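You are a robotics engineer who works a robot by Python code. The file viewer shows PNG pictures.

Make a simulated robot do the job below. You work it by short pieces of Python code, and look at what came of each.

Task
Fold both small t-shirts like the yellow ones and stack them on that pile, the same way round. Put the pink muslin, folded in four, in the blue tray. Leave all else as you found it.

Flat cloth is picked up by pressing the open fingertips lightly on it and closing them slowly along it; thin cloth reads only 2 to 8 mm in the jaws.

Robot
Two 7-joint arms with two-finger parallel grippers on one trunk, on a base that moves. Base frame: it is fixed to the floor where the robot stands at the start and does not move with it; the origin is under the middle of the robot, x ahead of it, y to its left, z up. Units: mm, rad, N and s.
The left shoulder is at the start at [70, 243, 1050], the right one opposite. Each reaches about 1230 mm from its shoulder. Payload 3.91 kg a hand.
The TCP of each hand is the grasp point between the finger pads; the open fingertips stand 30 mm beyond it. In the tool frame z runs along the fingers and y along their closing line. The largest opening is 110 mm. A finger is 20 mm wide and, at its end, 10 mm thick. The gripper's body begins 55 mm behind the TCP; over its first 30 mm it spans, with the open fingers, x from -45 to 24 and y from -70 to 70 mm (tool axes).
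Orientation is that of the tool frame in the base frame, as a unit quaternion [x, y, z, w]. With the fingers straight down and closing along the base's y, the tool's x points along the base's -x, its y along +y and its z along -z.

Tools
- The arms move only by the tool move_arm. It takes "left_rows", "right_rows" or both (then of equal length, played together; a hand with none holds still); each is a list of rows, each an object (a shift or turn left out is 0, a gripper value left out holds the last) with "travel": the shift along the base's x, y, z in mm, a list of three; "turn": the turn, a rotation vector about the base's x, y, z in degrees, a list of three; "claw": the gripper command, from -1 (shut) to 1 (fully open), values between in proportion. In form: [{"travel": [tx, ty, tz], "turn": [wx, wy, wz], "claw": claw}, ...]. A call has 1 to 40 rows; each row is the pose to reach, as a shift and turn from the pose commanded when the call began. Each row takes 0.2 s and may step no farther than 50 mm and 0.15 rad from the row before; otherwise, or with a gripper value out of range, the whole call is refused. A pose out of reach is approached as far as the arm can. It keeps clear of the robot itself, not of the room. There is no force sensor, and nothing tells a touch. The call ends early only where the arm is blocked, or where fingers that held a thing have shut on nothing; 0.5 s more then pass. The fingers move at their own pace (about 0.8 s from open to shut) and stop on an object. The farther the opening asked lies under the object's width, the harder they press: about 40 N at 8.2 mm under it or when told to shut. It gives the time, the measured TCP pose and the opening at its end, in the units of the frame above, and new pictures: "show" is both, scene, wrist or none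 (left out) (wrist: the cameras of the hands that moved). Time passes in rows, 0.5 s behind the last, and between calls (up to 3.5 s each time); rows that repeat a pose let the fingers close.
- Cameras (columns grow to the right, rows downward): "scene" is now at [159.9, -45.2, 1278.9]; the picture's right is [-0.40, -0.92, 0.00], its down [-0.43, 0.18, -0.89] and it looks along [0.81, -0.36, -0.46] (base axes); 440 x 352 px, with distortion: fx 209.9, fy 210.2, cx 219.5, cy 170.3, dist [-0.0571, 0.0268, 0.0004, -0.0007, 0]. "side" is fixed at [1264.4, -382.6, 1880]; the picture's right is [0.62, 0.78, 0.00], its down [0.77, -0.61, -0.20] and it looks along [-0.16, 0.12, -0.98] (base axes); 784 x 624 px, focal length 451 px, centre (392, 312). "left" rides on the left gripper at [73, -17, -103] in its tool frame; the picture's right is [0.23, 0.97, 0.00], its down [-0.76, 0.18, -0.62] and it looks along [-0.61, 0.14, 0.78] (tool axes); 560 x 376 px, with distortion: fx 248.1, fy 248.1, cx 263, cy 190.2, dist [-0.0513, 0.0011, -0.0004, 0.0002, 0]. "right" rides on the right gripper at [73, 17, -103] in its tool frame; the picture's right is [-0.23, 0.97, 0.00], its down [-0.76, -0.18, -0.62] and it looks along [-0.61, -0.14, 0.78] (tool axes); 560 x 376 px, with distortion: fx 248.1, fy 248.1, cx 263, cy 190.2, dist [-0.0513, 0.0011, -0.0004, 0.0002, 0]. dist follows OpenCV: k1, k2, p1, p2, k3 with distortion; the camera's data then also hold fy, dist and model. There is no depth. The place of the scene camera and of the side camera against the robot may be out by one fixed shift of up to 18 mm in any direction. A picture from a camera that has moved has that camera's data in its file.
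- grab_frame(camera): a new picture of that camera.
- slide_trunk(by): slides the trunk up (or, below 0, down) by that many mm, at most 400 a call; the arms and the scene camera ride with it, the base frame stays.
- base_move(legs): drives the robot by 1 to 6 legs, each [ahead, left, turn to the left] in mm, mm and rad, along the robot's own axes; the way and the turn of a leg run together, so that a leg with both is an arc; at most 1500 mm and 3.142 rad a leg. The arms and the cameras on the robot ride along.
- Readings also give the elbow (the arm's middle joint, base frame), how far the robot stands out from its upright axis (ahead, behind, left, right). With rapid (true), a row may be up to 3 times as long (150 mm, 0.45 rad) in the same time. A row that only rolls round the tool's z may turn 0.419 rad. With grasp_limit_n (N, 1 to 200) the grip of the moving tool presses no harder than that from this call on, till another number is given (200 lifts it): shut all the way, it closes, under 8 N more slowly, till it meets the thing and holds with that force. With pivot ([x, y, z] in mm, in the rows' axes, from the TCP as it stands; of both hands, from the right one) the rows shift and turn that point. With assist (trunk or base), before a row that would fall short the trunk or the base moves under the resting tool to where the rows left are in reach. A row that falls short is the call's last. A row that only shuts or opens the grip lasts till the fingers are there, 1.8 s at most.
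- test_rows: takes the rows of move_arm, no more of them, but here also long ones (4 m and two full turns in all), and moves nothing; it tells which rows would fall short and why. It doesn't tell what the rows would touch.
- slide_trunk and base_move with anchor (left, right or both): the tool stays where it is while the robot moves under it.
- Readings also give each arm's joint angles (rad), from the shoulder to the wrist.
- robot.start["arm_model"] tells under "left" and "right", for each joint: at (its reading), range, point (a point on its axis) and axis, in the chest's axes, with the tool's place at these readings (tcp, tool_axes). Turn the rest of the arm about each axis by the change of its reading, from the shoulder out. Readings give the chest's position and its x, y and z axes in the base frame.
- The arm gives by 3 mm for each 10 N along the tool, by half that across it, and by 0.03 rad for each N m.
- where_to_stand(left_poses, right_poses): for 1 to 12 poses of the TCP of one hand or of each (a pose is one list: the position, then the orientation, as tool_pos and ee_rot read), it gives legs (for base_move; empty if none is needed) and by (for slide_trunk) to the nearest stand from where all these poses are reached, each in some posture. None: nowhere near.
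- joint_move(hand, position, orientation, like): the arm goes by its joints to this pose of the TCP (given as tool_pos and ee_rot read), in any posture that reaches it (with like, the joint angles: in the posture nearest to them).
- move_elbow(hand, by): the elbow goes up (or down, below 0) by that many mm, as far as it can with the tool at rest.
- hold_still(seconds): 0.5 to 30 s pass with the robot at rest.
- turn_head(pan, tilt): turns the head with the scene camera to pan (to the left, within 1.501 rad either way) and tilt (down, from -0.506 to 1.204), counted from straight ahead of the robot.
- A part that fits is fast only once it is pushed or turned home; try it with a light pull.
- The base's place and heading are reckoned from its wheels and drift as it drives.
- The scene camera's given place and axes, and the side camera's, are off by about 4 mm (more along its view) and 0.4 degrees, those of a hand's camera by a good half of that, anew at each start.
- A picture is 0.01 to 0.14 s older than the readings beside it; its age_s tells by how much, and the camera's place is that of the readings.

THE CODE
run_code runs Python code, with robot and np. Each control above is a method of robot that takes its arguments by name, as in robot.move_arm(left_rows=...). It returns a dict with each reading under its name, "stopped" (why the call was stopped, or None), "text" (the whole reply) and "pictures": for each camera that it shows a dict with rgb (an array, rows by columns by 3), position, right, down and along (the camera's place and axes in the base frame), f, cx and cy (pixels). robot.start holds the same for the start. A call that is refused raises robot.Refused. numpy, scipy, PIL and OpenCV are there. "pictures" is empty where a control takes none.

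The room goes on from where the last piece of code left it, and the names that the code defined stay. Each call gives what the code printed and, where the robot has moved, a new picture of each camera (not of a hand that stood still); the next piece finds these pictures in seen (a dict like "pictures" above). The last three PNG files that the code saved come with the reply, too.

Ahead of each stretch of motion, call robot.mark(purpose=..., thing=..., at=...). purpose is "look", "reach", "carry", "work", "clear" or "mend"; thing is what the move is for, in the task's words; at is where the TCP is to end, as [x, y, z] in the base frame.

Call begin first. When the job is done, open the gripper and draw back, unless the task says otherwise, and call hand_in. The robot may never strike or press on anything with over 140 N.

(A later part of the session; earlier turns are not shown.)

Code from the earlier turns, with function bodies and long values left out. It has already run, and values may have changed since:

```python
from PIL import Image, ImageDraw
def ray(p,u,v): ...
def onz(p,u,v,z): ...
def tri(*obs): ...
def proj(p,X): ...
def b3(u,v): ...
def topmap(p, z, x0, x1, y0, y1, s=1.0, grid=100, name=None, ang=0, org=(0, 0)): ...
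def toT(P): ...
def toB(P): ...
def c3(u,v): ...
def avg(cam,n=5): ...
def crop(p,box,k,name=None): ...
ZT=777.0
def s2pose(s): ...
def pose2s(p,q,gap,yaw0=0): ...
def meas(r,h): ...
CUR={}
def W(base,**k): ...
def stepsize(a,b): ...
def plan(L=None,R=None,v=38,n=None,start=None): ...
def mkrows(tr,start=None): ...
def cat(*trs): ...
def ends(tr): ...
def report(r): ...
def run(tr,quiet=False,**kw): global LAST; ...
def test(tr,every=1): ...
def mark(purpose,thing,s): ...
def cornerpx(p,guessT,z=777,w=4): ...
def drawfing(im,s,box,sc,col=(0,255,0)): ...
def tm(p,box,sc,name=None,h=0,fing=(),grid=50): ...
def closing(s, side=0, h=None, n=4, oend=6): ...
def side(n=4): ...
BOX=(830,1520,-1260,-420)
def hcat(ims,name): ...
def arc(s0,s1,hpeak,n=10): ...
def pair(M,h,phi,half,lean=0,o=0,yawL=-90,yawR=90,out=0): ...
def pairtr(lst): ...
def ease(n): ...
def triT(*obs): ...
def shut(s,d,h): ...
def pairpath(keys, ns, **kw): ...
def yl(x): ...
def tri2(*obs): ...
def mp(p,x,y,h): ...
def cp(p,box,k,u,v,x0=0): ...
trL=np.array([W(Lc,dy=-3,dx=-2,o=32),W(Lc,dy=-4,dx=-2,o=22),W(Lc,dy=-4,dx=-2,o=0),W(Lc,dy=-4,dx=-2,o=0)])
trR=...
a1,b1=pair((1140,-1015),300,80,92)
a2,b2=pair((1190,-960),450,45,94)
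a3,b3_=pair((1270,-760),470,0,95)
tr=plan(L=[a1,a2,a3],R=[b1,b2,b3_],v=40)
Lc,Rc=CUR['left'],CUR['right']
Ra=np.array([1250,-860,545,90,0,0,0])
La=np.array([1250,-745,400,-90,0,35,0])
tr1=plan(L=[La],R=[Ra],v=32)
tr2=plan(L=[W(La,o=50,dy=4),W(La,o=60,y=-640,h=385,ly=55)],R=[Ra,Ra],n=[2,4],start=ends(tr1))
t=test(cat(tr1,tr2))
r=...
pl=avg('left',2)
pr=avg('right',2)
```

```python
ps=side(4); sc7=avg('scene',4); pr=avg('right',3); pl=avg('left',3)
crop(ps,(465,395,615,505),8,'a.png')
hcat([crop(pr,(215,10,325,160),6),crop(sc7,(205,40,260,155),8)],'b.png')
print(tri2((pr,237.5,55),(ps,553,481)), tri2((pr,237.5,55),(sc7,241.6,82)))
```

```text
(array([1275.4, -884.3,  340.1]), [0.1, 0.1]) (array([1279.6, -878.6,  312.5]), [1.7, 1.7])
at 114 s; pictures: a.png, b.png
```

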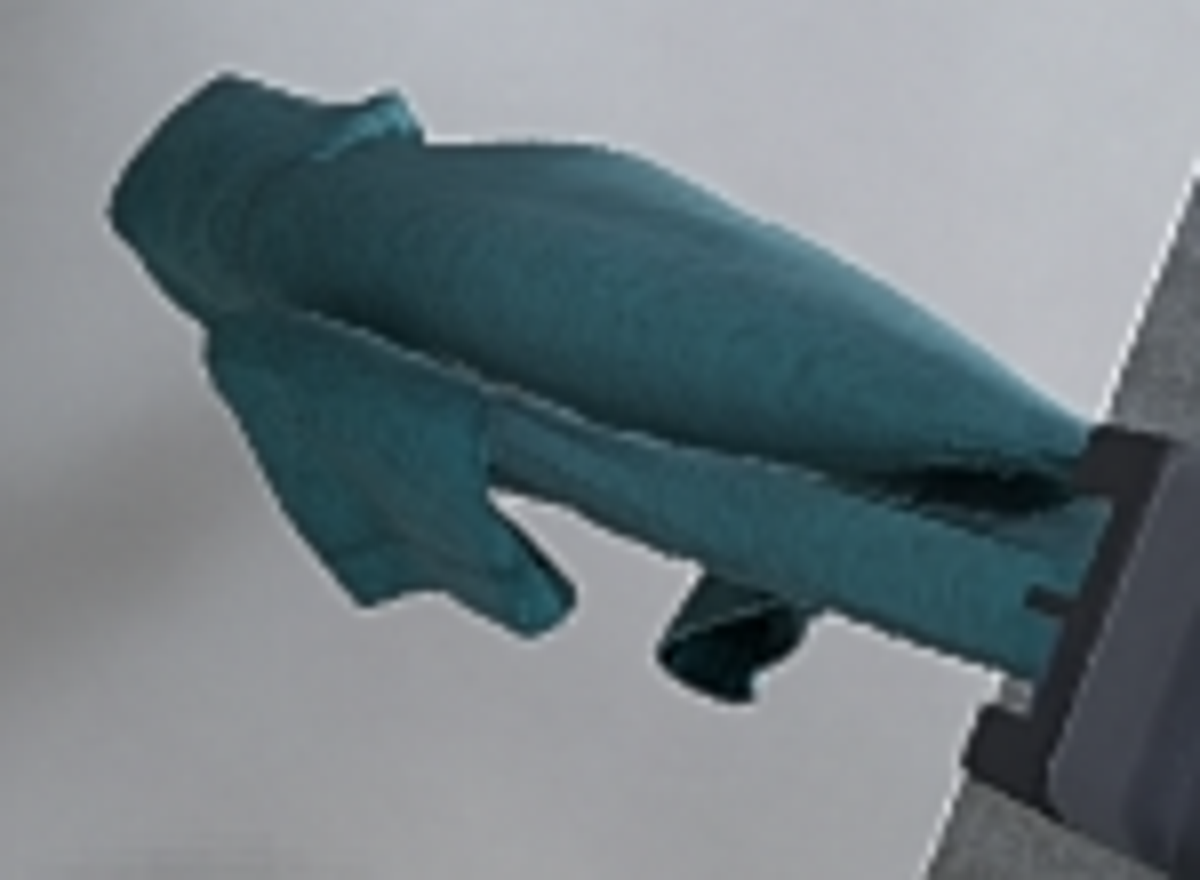

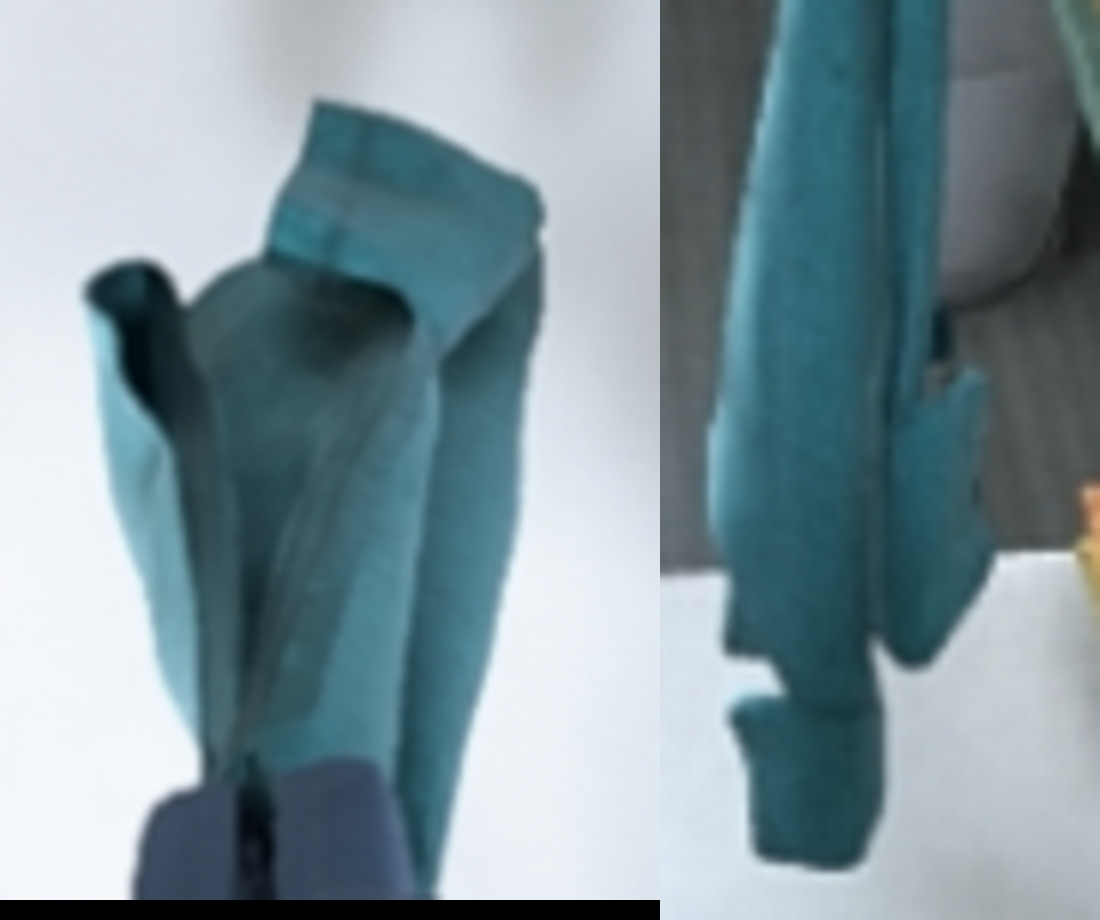

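```python
def rayT(p,u,v,hs):
    o,d=ray(p,u,v); return np.array([o+d*(ZT+h-o[2])/d[2] for h in hs])
hs=[200,230,260,290,320,350]
Pq=rayT(pr,235,53.3,hs); print(toT(Pq)-[0,0,ZT])
def dots(p,box,k,P,labels):
    im=crop(p,box,k); dr=ImageDraw.Draw(im); uv,_=proj(p,P)
    for (u,v),l in zip(uv,labels):
        x,y=(u-box[0]+.5)*k,(v-box[1]+.5)*k; dr.ellipse([x-3,y-3,x+3,y+3],fill=(255,0,0)); dr.text((x+5,y-5),str(l),fill=(255,255,0))
    return im
hcat([dots(ps,(515,440,590,505),9,Pq,hs),dots(sc7,(205,40,260,155),7,Pq,hs)],'a.png')
dots(pl,(180,0,380,240),4,Pq,hs).save('b.png')
```

```text
[[1296.91 -867.34  200.  ]
 [1292.84 -871.5   230.  ]
 [1288.76 -875.67  260.  ]
 [1284.68 -879.84  290.  ]
 [1280.6  -884.    320.  ]
 [1276.53 -888.17  350.  ]]
at 114 s; pictures: a.png, b.png
```

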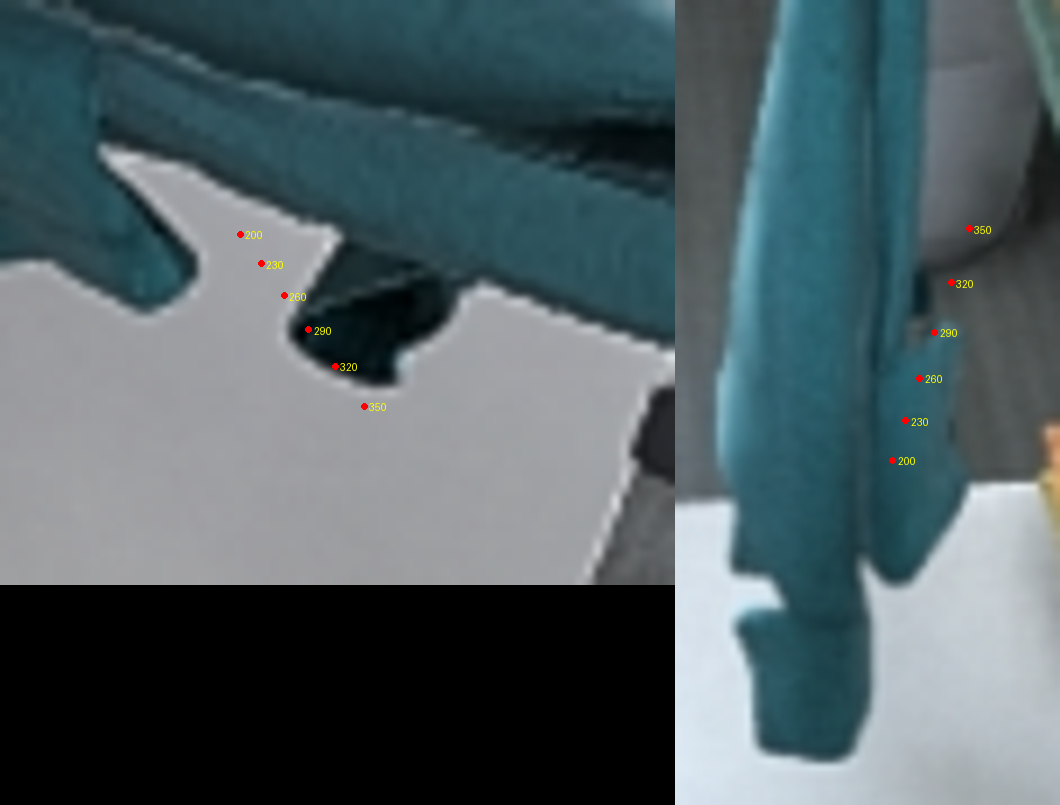

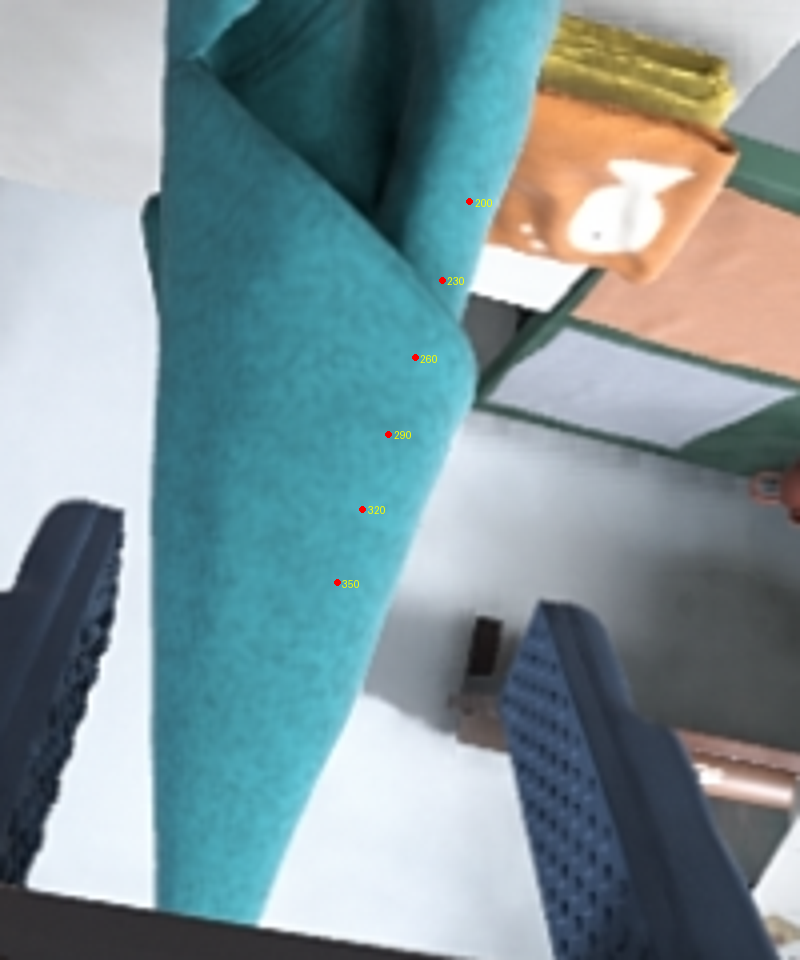

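```python
def leanv(ang,lean): return lean*np.cos(np.radians(ang)),lean*np.sin(np.radians(ang))
lx,ly=leanv(60,72)
Lp=np.array([1231+50,-827+87,320,-120,lx,ly,60]); Rp=W(CUR['right'],yaw=234)
n=12; u=ease(n)
tr={'left':np.array([CUR['left']+(Lp-CUR['left'])*x for x in u]),'right':np.array([CUR['right']+(Rp-CUR['right'])*x for x in u])}
t=test(tr)
if 'every row' in t['text']:
    mark('reach','teal t-shirt, free hem corner',Lp); r=run(tr)
ps=side(4); sc7=avg('scene',4); pr=avg('right',3); pl=avg('left',3)
hcat([crop(pr,(205,10,325,160),5),crop(sc7,(185,20,265,155),6)],'b.png')
hcat([crop(pl,(130,0,400,240),3),crop(ps,(465,370,645,505),4)],'a.png')
```

```text
12 rows: every row is in reach
left cmd [1281.  -740.   320.  -120.    36.    62.4   60. ] meas [1279.3 -740.1  319.3 -119.9   36.    62.5   60.8] elbow [1019. -212. 1098.] q [ 0.94  0.63 -1.01  1.69  2.27 -1.33 -1.3 ]
right cmd [1250. -860.  545.  234.    0.    0.    0.] meas [1249.5 -860.1  544.6  233.7    0.4    0.2    2.2] elbow [ 1061. -1327.  1506.] q [ 1.95  0.73 -1.63  2.    1.9  -1.64 -2.8 ]
t 117.9 stopped None chest [ 595. -759. 1351.]
at 118 s; pictures: scene, right, left, side, b.png, a.png
```

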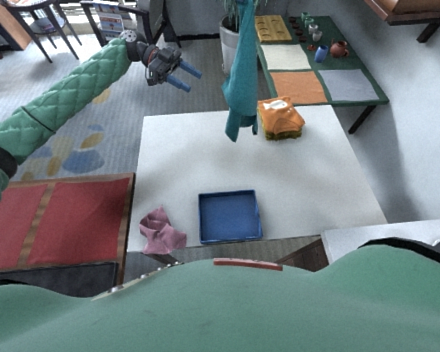

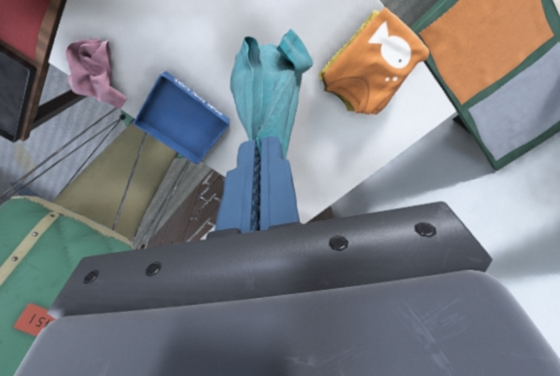

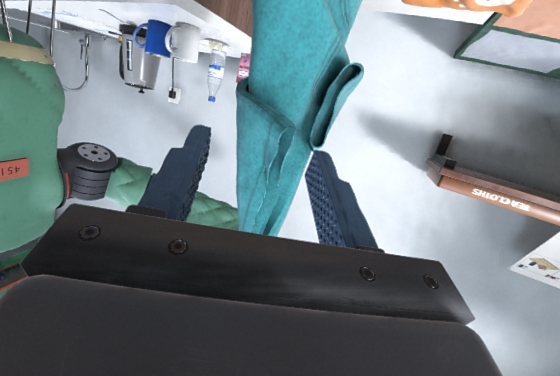

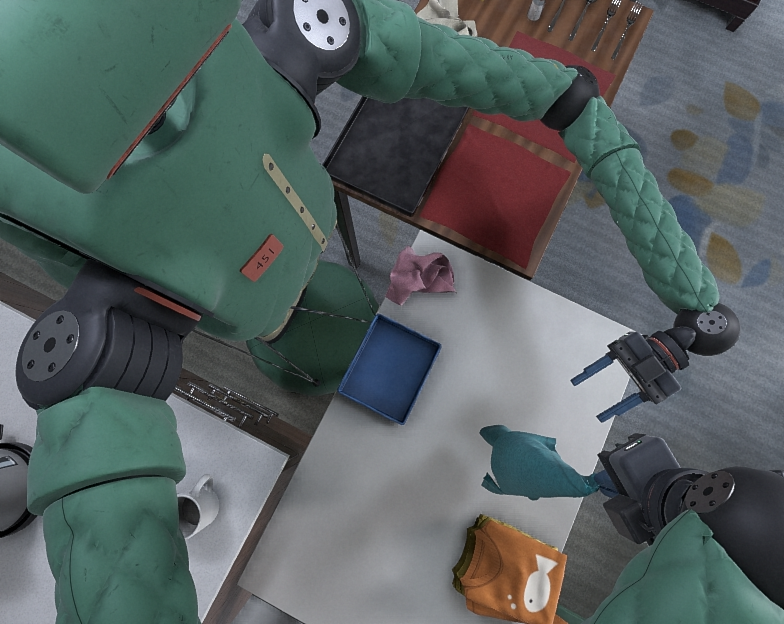

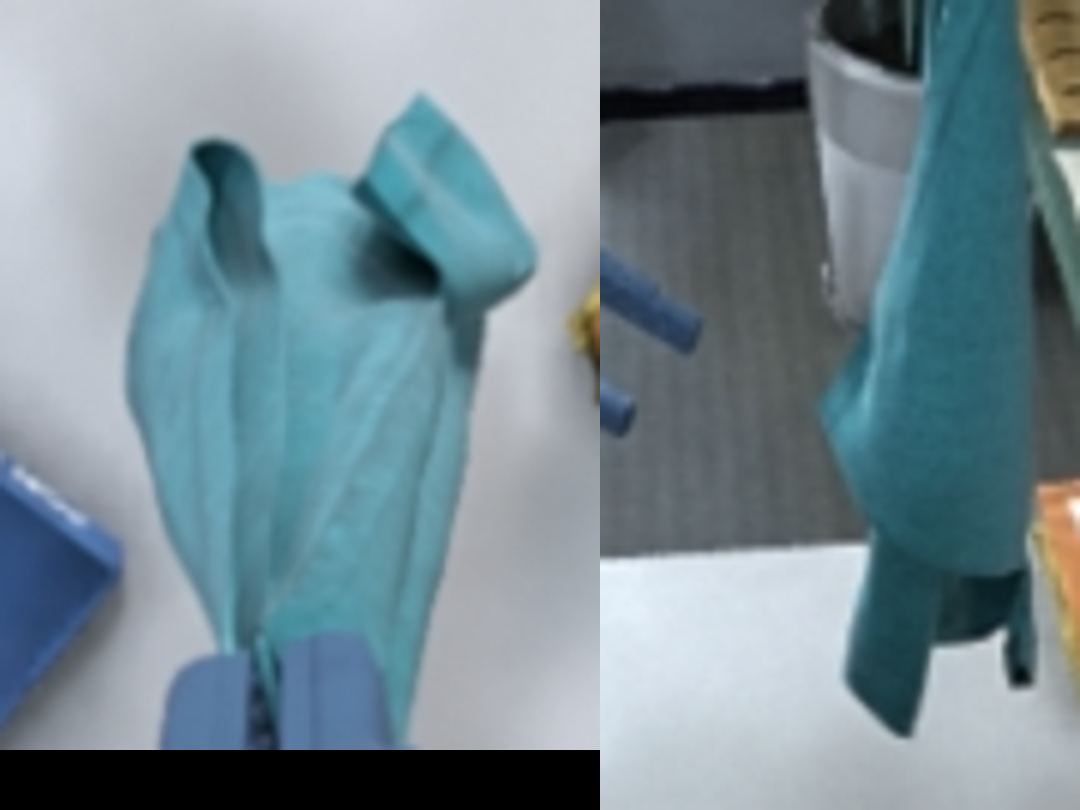

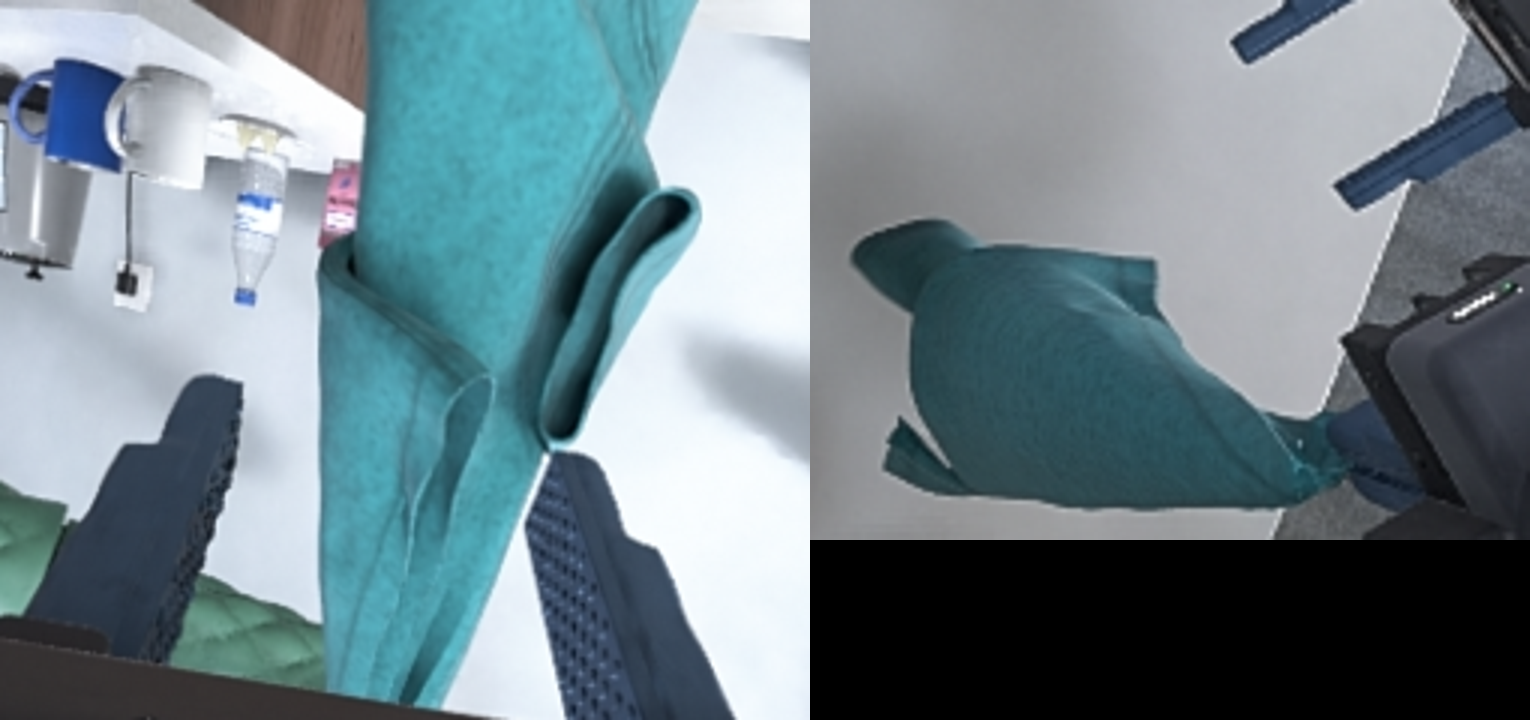

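```python
print('corner',tri2((pl,291.5,125.5),(pr,248,37.5),(sc7,221,87.5)), tri2((pl,291.5,125.5),(pr,248,37.5)))
print('hem join',tri2((pl,268,163),(pr,250.5,69)))
print('sleeve lower corner',tri2((pl,316,149),(pr,276,46.5)),'tip',tri2((pl,358,63),(pr,289,28.5)))
print('seam bend',tri2((pl,238,88),(pr,231,86)))
```

```text
corner (array([1264.2, -818.5,  308.1]), [3.6, 7.3, 7.2]) (array([1262.7, -825.4,  308. ]), [2.8, 2.8])
hem join (array([1242.3, -846.5,  353.6]), [0.8, 0.8])
sleeve lower corner (array([1282. , -857.6,  326.7]), [4.7, 4.7]) tip (array([1300.8, -866.2,  239.7]), [0.2, 0.2])
seam bend (array([1189.7, -846.4,  285.6]), [0.3, 0.3])
at 118 s; pictures: none, as the robot has not moved
```

```python
pl=avg('left',1); pr=avg('right',1)
lx,ly=leanv(43,74)
Lg=np.array([1246,-839,312,-137,lx,ly,36]); a=np.radians(43); d=np.array([np.cos(a),np.sin(a)])
tr=plan(L=[W(Lg,dx=d[0]*48,dy=d[1]*48,dh=8,o=38),Lg],v=[30,20])
t=test(tr)
if 'every row' in t['text']:
    mark('reach','teal t-shirt, free hem corner',Lg); r=run(tr)
ps=side(2); pr=avg('right',2); pl=avg('left',2)
hcat([crop(pl,(170,30,370,240),4),crop(pr,(195,0,325,160),5)],'a.png')
```

```text
6 rows: every row is in reach
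left cmd [1246.  -839.   312.  -137.    54.1   50.5   36. ] meas [1244.7 -840.2  312.  -136.8   54.1   50.9   34.6] elbow [1072. -312. 1084.] q [ 0.98  0.43 -1.09  1.58  2.3  -1.5  -1.36]
right cmd [1250. -860.  545.  234.    0.    0.    0.] meas [1249.4 -861.4  544.6  233.7    0.4    0.1    2.2] elbow [ 1061. -1327.  1506.] q [ 1.95  0.74 -1.63  2.    1.9  -1.64 -2.8 ]
t 121.9 stopped None chest [ 596. -760. 1350.]
at 122 s; pictures: scene, left, side, a.png
```

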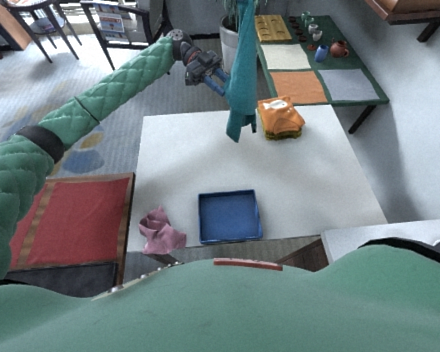

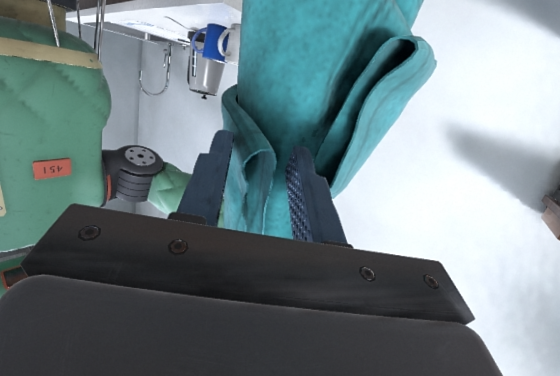

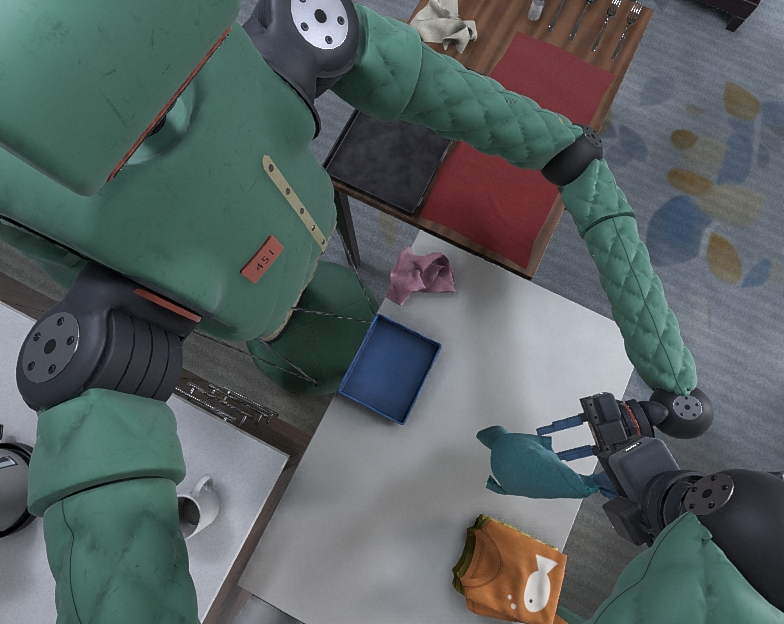

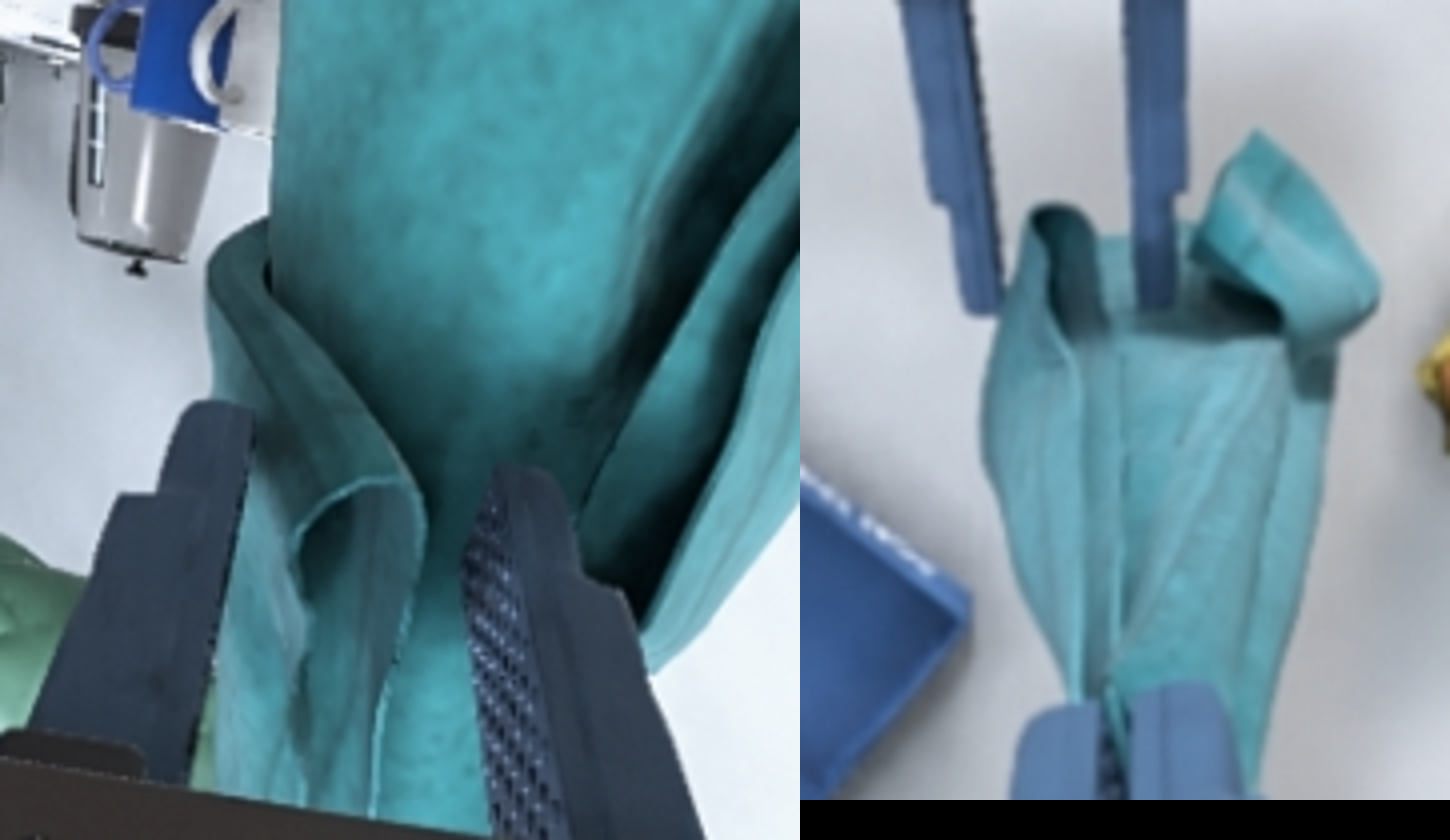

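```python
Lc,Rc=CUR['left'],CUR['right']
mark('work','grip the second hem corner of the teal t-shirt',Lc)
r=run({'left':np.array([W(Lc,dx=-2,dy=-2,o=24),W(Lc,dx=-3,dy=-3,o=0),W(Lc,dx=-3,dy=-3,o=0)])})
if r['left_finger_gap']>1.2:
    Lc=CUR['left']
    Lw=[[1262,-745,325,-115,22,48,0],[1268,-665,385,-100,6,26,0],[1270,-620,465,-90,0,0,0]]
    Rw=[[1258,-860,522,185,0,0,0],[1266,-860,495,137,0,0,0],[1270,-860,465,90,0,0,0]]
    tr=plan(L=Lw,R=Rw,v=40)
    print('spacing',np.linalg.norm(tr['left'][:,:3]-tr['right'][:,:3],axis=1).round())
    t=test(tr)
    if 'every row' in t['text']:
        mark('work','spread the teal t-shirt by its hem',tr['left'][-1]); r=run(tr)
ps=side(2); pr=avg('right',2); pl=avg('left',2)
hcat([crop(pl,(170,0,370,240),3),crop(pr,(170,0,370,240),3)],'b.png')
crop(avg('scene'),(100,0,300,180),6,'a.png')
```

```text
left cmd [1243.  -842.   312.  -137.    54.1   50.5    0. ] meas [1241.2 -842.1  311.8 -136.9   54.1   50.6    2.5] elbow [1072. -312. 1083.] q [ 0.98  0.43 -1.09  1.59  2.3  -1.49 -1.36]
right cmd [1250. -860.  545.  234.    0.    0.    0.] meas [1249.3 -861.2  544.6  233.7    0.4    0.1    2.2] elbow [ 1061. -1327.  1506.] q [ 1.95  0.73 -1.63  2.    1.9  -1.64 -2.8 ]
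t 123.3 stopped None chest [ 596. -760. 1350.]
spacing [232. 231. 230. 229. 228. 228. 228. 228. 228. 227. 226. 225. 224. 224. 224. 225. 226. 228. 230. 233. 236. 240.]
22 rows: every row is in reach
left cmd [1270. -620.  465.  -90.    0.   -0.    0.] meas [1267.8 -619.7  464.2  -90.1    0.2   -0.     2.5] elbow [1066. -170. 1355.] q [ 1.56  0.74 -1.32  2.    1.65 -1.79 -0.32]
right cmd [1270. -860.  465.   90.    0.    0.    0.] meas [1269.4 -860.1  464.9   90.3    0.1   -0.1    2.5] elbow [ 1055. -1314.  1542.] q [ 2.05  0.7  -1.92  2.    1.88 -1.4  -0.35]
t 128.9 stopped None chest [ 595. -758. 1351.]
at 129 s; pictures: scene, right, left, side, b.png, a.png
```

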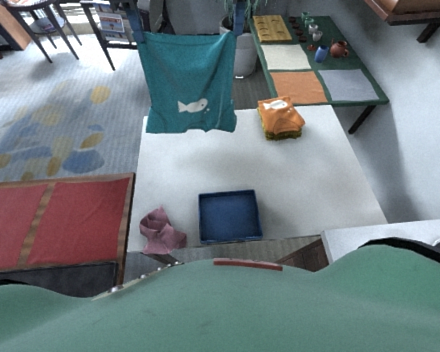

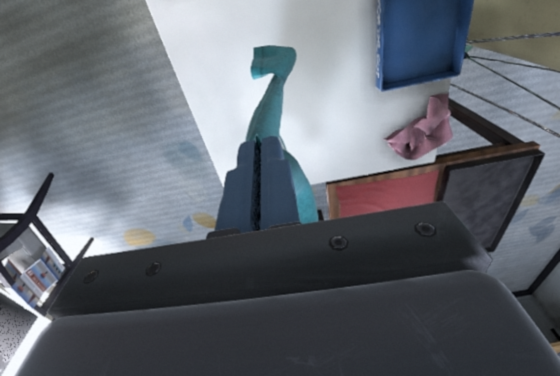

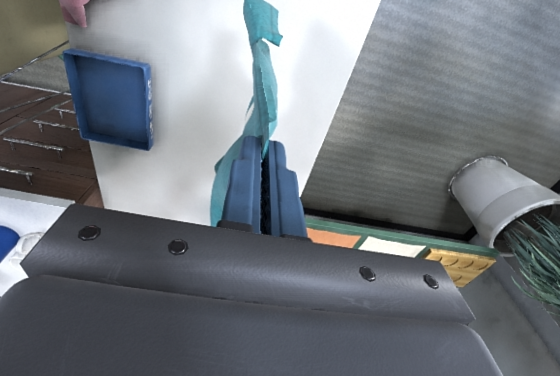

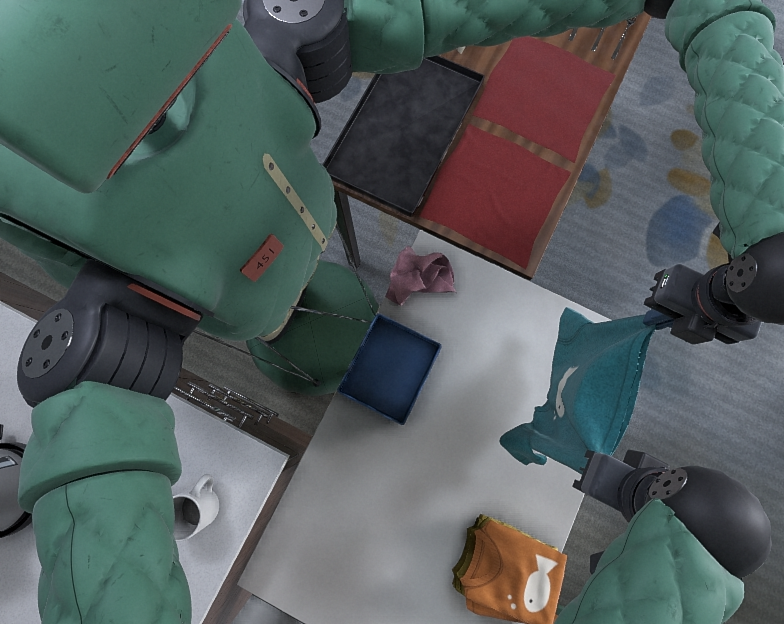

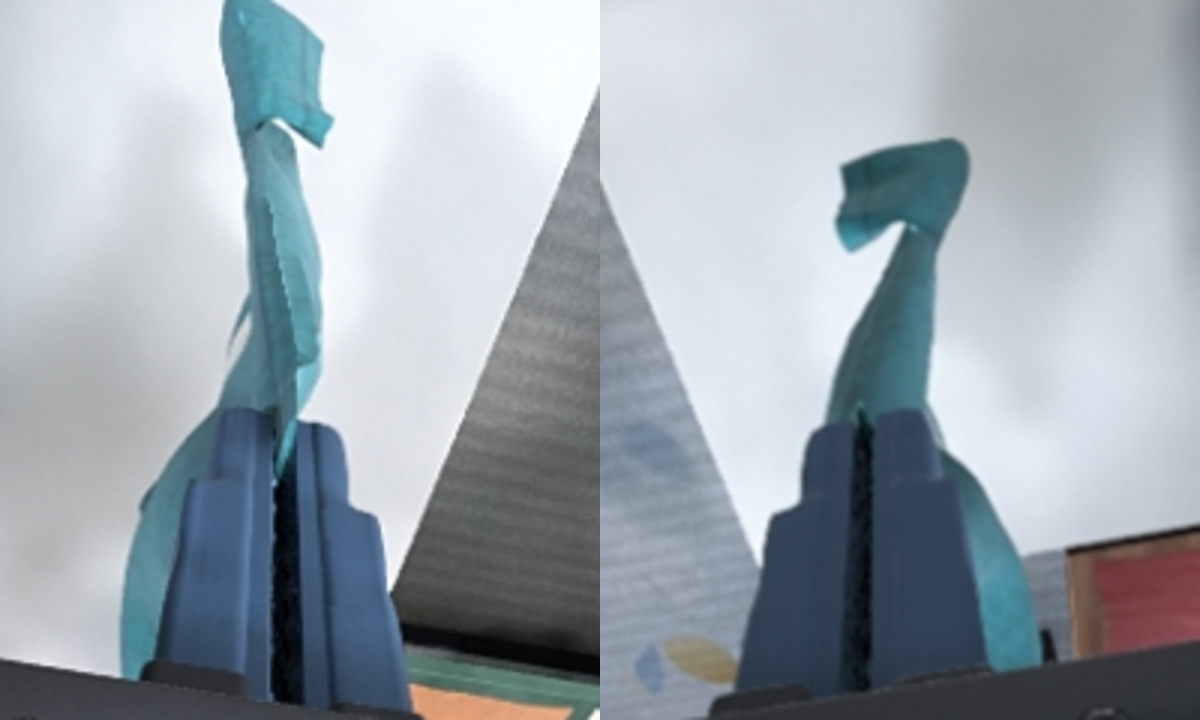

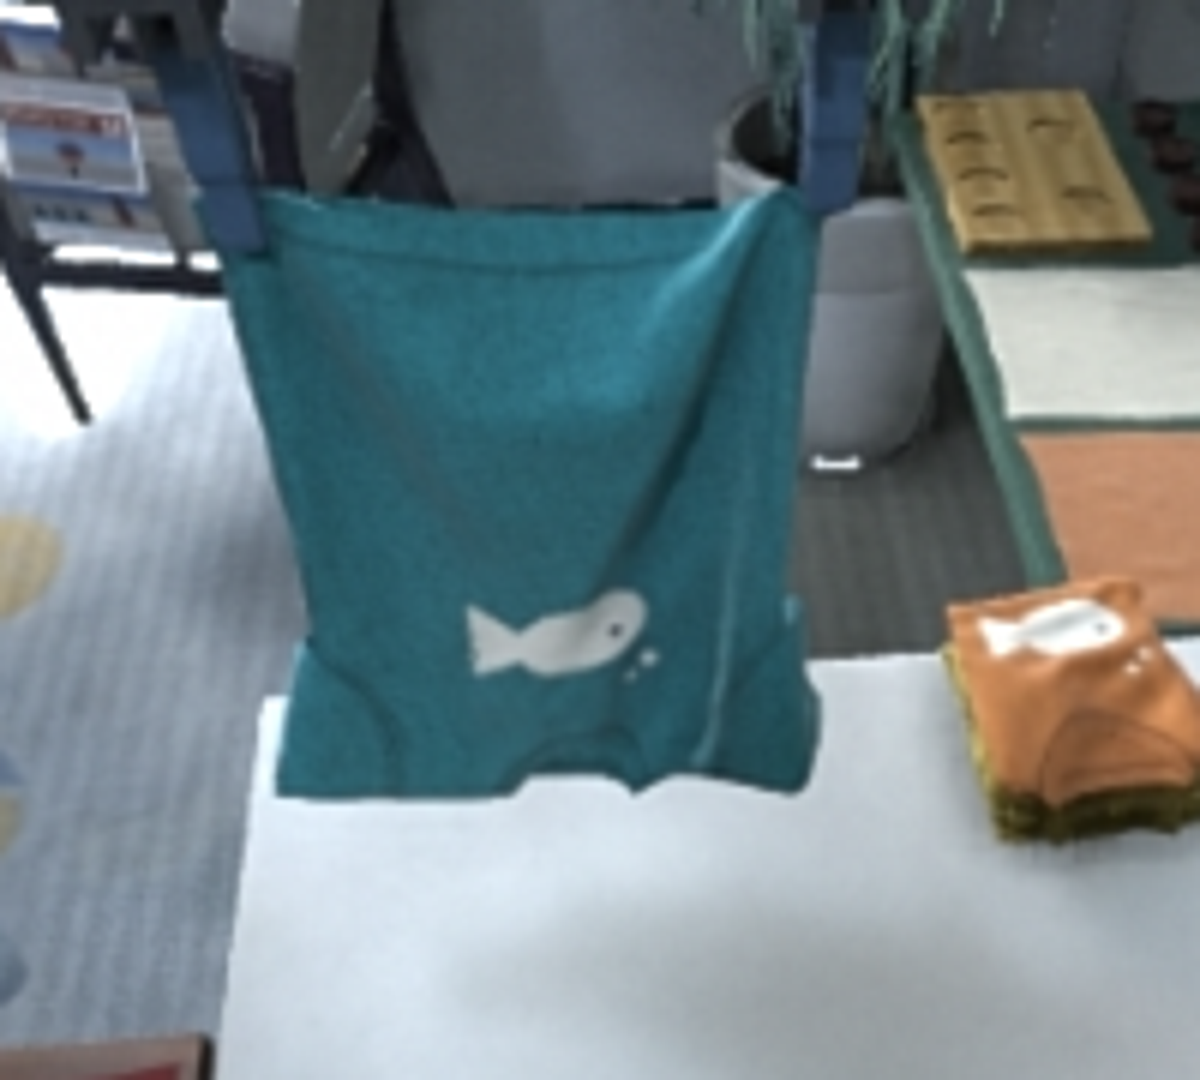

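```python
sc8=avg('scene',3); ps=side(3); pl=avg('left',2); pr=avg('right',2)
def onx(p,u,v,x):
    o,d=ray(p,u,v); o=toT(o); d=toT(d); q=o+d*(x-o[0])/d[0]; q[2]-=ZT; return q.round()
for nm,(u,v) in {'collarR':(635,795),'collarL':(500,795),'slL':(277,795),'slR':(805,793),'pitL':(307,637),'pitR':(790,630),'fishL':(468,640),'fishR':(645,610),'hemL':(195,197),'hemmid':(520,210)}.items():
    print(nm,onx(sc8,100+(u+.5)/6-.5,(v+.5)/6-.5,1265))
def lay(xe,half):
    return pairpath([[1270,-740,465,0,120,0,0],[1400,-735,462,0,half,0,0],[1522,-730,420,0,half,0,0],[1530,-730,230,0,half,0,0],[1440,-730,130,0,half,-12,0],[1260,-730,60,0,half,-22,0],[xe,-730,24,0,half,-25,0]],[4,4,6,4,5,6])
test(lay(1100,129))
```

```text
collarR [1265. -750.   97.]
collarL [1265. -662.  106.]
slL [1265. -521.  120.]
slR [1265. -864.   89.]
pitL [1265. -577.  250.]
pitR [1265. -847.  235.]
fishL [1265. -664.  241.]
fishR [1265. -765.  255.]
hemL [1265. -596.  483.]
hemmid [1265. -724.  472.]
29 rows: every row is in reach
at 130 s; pictures: scene, side
```

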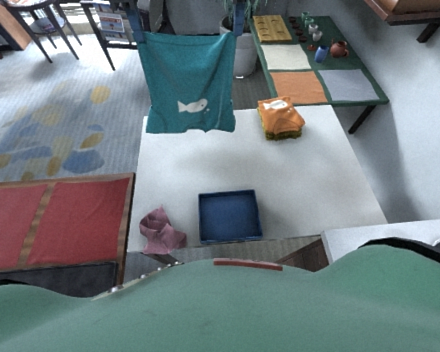

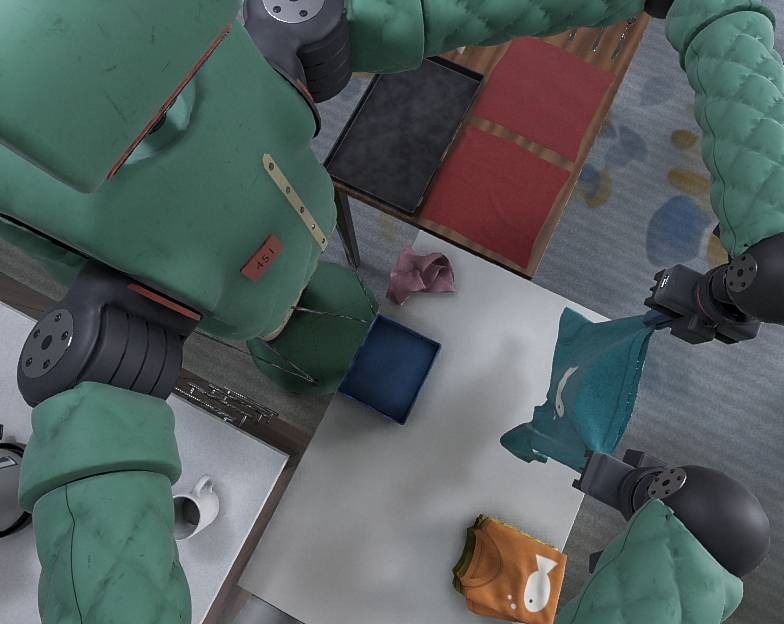

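```python
tr=lay(1096,129)
mark('work','lay the teal t-shirt flat, back up',tr['right'][-1]); r=run(tr)
ps=side(); tm(ps,BOX,1.5,'a.png')
```

```text
left cmd [1096. -601.   24.  -90.  -25.    0.    0.] meas [1093.8 -601.1   23.8  -89.9  -24.8   -0.1    2.5] elbow [ 935. -118. 1120.] q [ 0.92  0.87 -1.73  2.29  0.36 -1.38  0.02]
right cmd [1096. -859.   24.   90.  -25.   -0.    0.] meas [1095.4 -858.7   24.2   90.1  -25.     0.2    2.2] elbow [ 1088. -1301.  1221.] q [ 1.32  0.66 -2.18  2.28  0.44 -1.32  0.41]
t 136.8 stopped None chest [ 592. -758. 1352.]
at 137 s; pictures: scene, right, left, side, a.png
```

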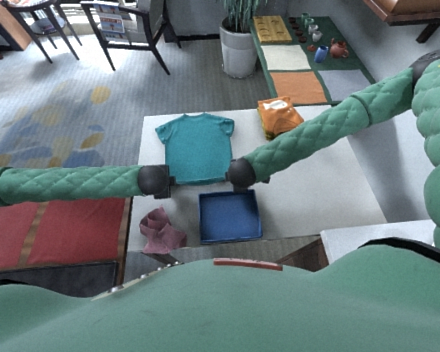

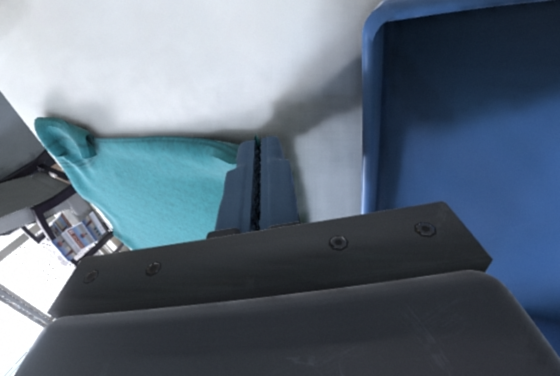

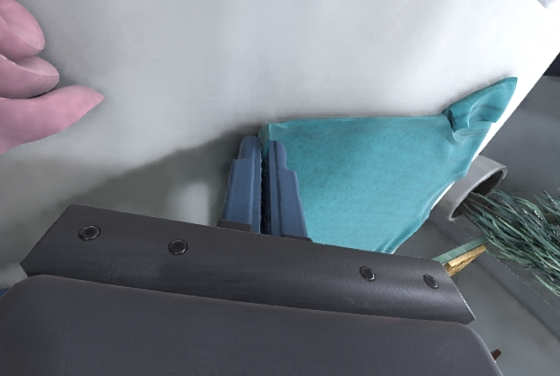

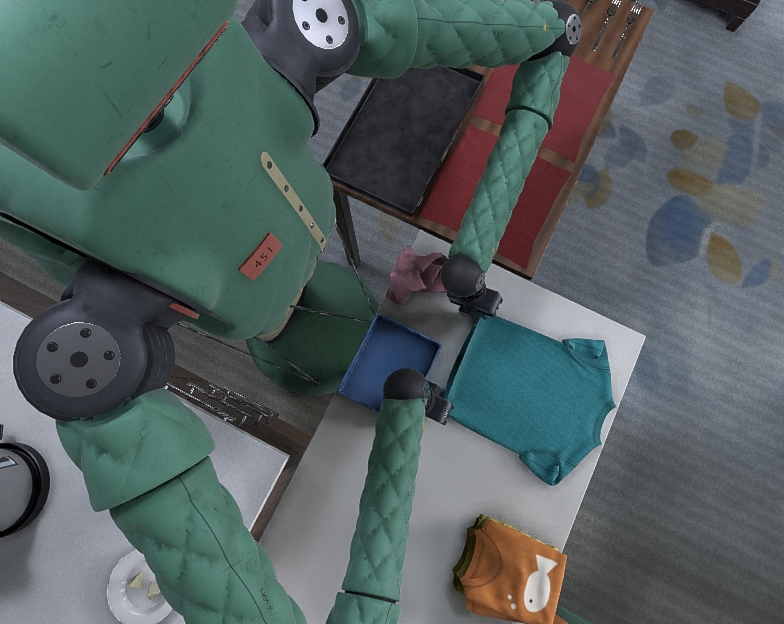

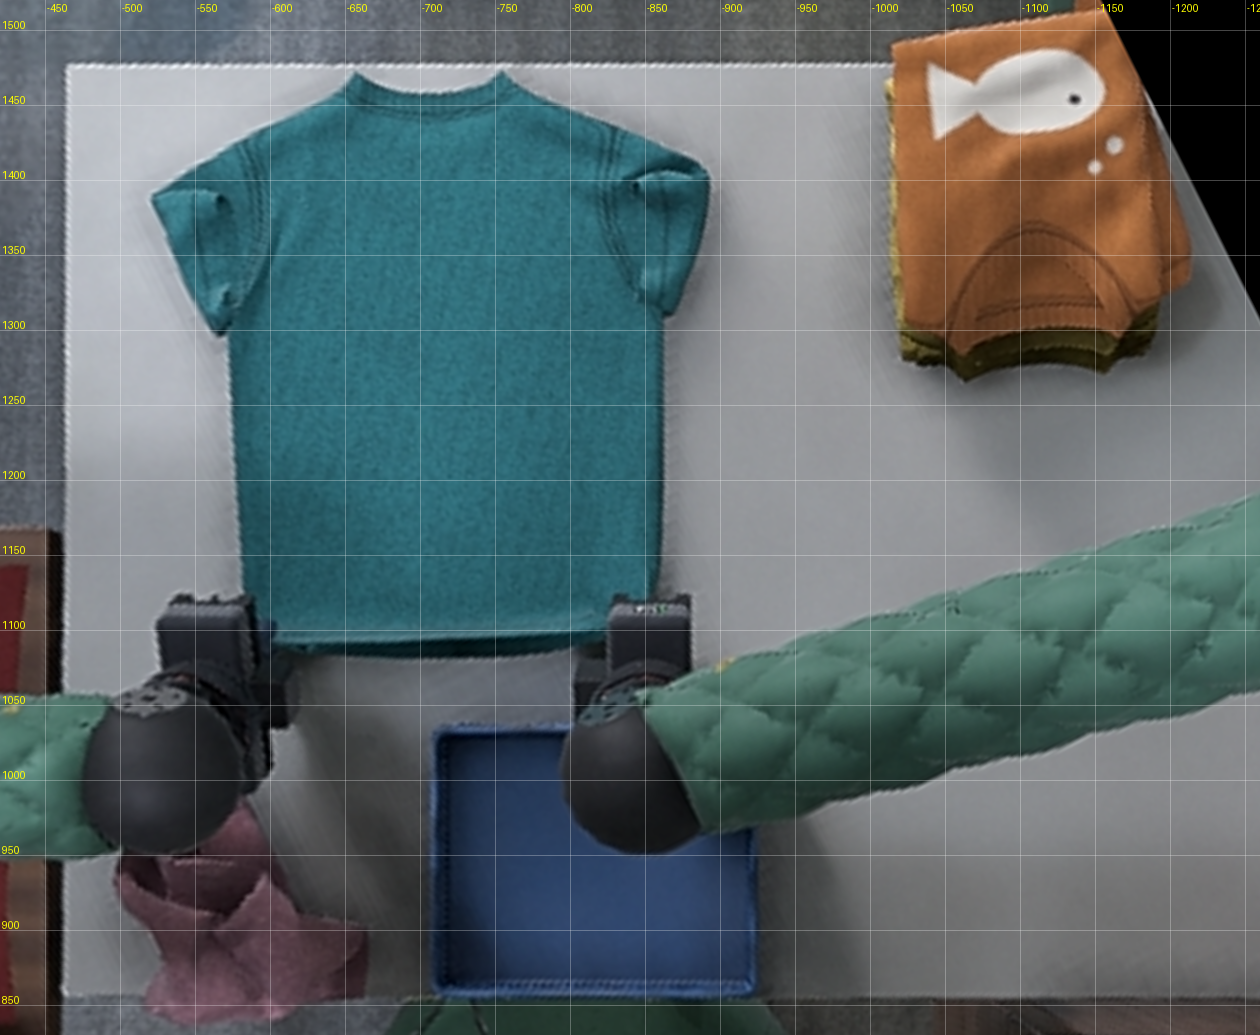

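```python
tr1=pairpath([[1096,-730,24,0,129,-25,0],[1088,-726,15,0,130,-24,0],[1085,-726,16,0,130,-20,22],[1076,-726,50,0,130,-16,24]],[2,2,2])
La=np.array([1378,-552,65,0,0,0,34]); Ra=np.array([1088,-596,50,0,0,0,32])
tr2=plan(L=[[1220,-560,100,-50,-5,0,30],La],R=[[1085,-770,85,50,-6,0,30],Ra],start=ends(tr1),v=40)
t=test(cat(tr1,tr2))
if 'every row' in t['text']:
    mark('clear','teal t-shirt, hem',tr1['right'][-1]); run(tr1,quiet=True)
    mark('reach','teal t-shirt, left cuff and hem corner',La); r=run(tr2)
ps=side(); tm(ps,BOX,1.5,'a.png')
pl=avg('left',2); pr=avg('right',2)
hcat([tm(pl,(1270,1490,-700,-480),3,fing=[meas(r,'left')],grid=20,h=8),tm(pr,(1020,1240,-740,-520),3,fing=[meas(r,'right')],grid=20,h=5)],'b.png')
crop(pl,(160,20,380,230),4,'c.png')
```

```text
21 rows: every row is in reach
left cmd [1378. -552.   65.    0.    0.    0.   34.] meas [1376.4 -551.4   63.8   -0.3    0.1    0.1   32.8] elbow [1025. -193. 1134.] q [ 1.04  0.68 -1.34  1.61  1.15 -1.47  0.88]
right cmd [1088. -596.   50.    0.    0.    0.   32.] meas [1087.1 -595.9   49.5    0.1   -0.1    0.2   32.4] elbow [ 1127. -1094.  1100.] q [ 1.09  0.26 -1.7   1.93  1.03 -1.52  1.74]
t 143.4 stopped None chest [ 595. -755. 1351.]
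at 143 s; pictures: scene, right, left, side, a.png, b.png, c.png
```

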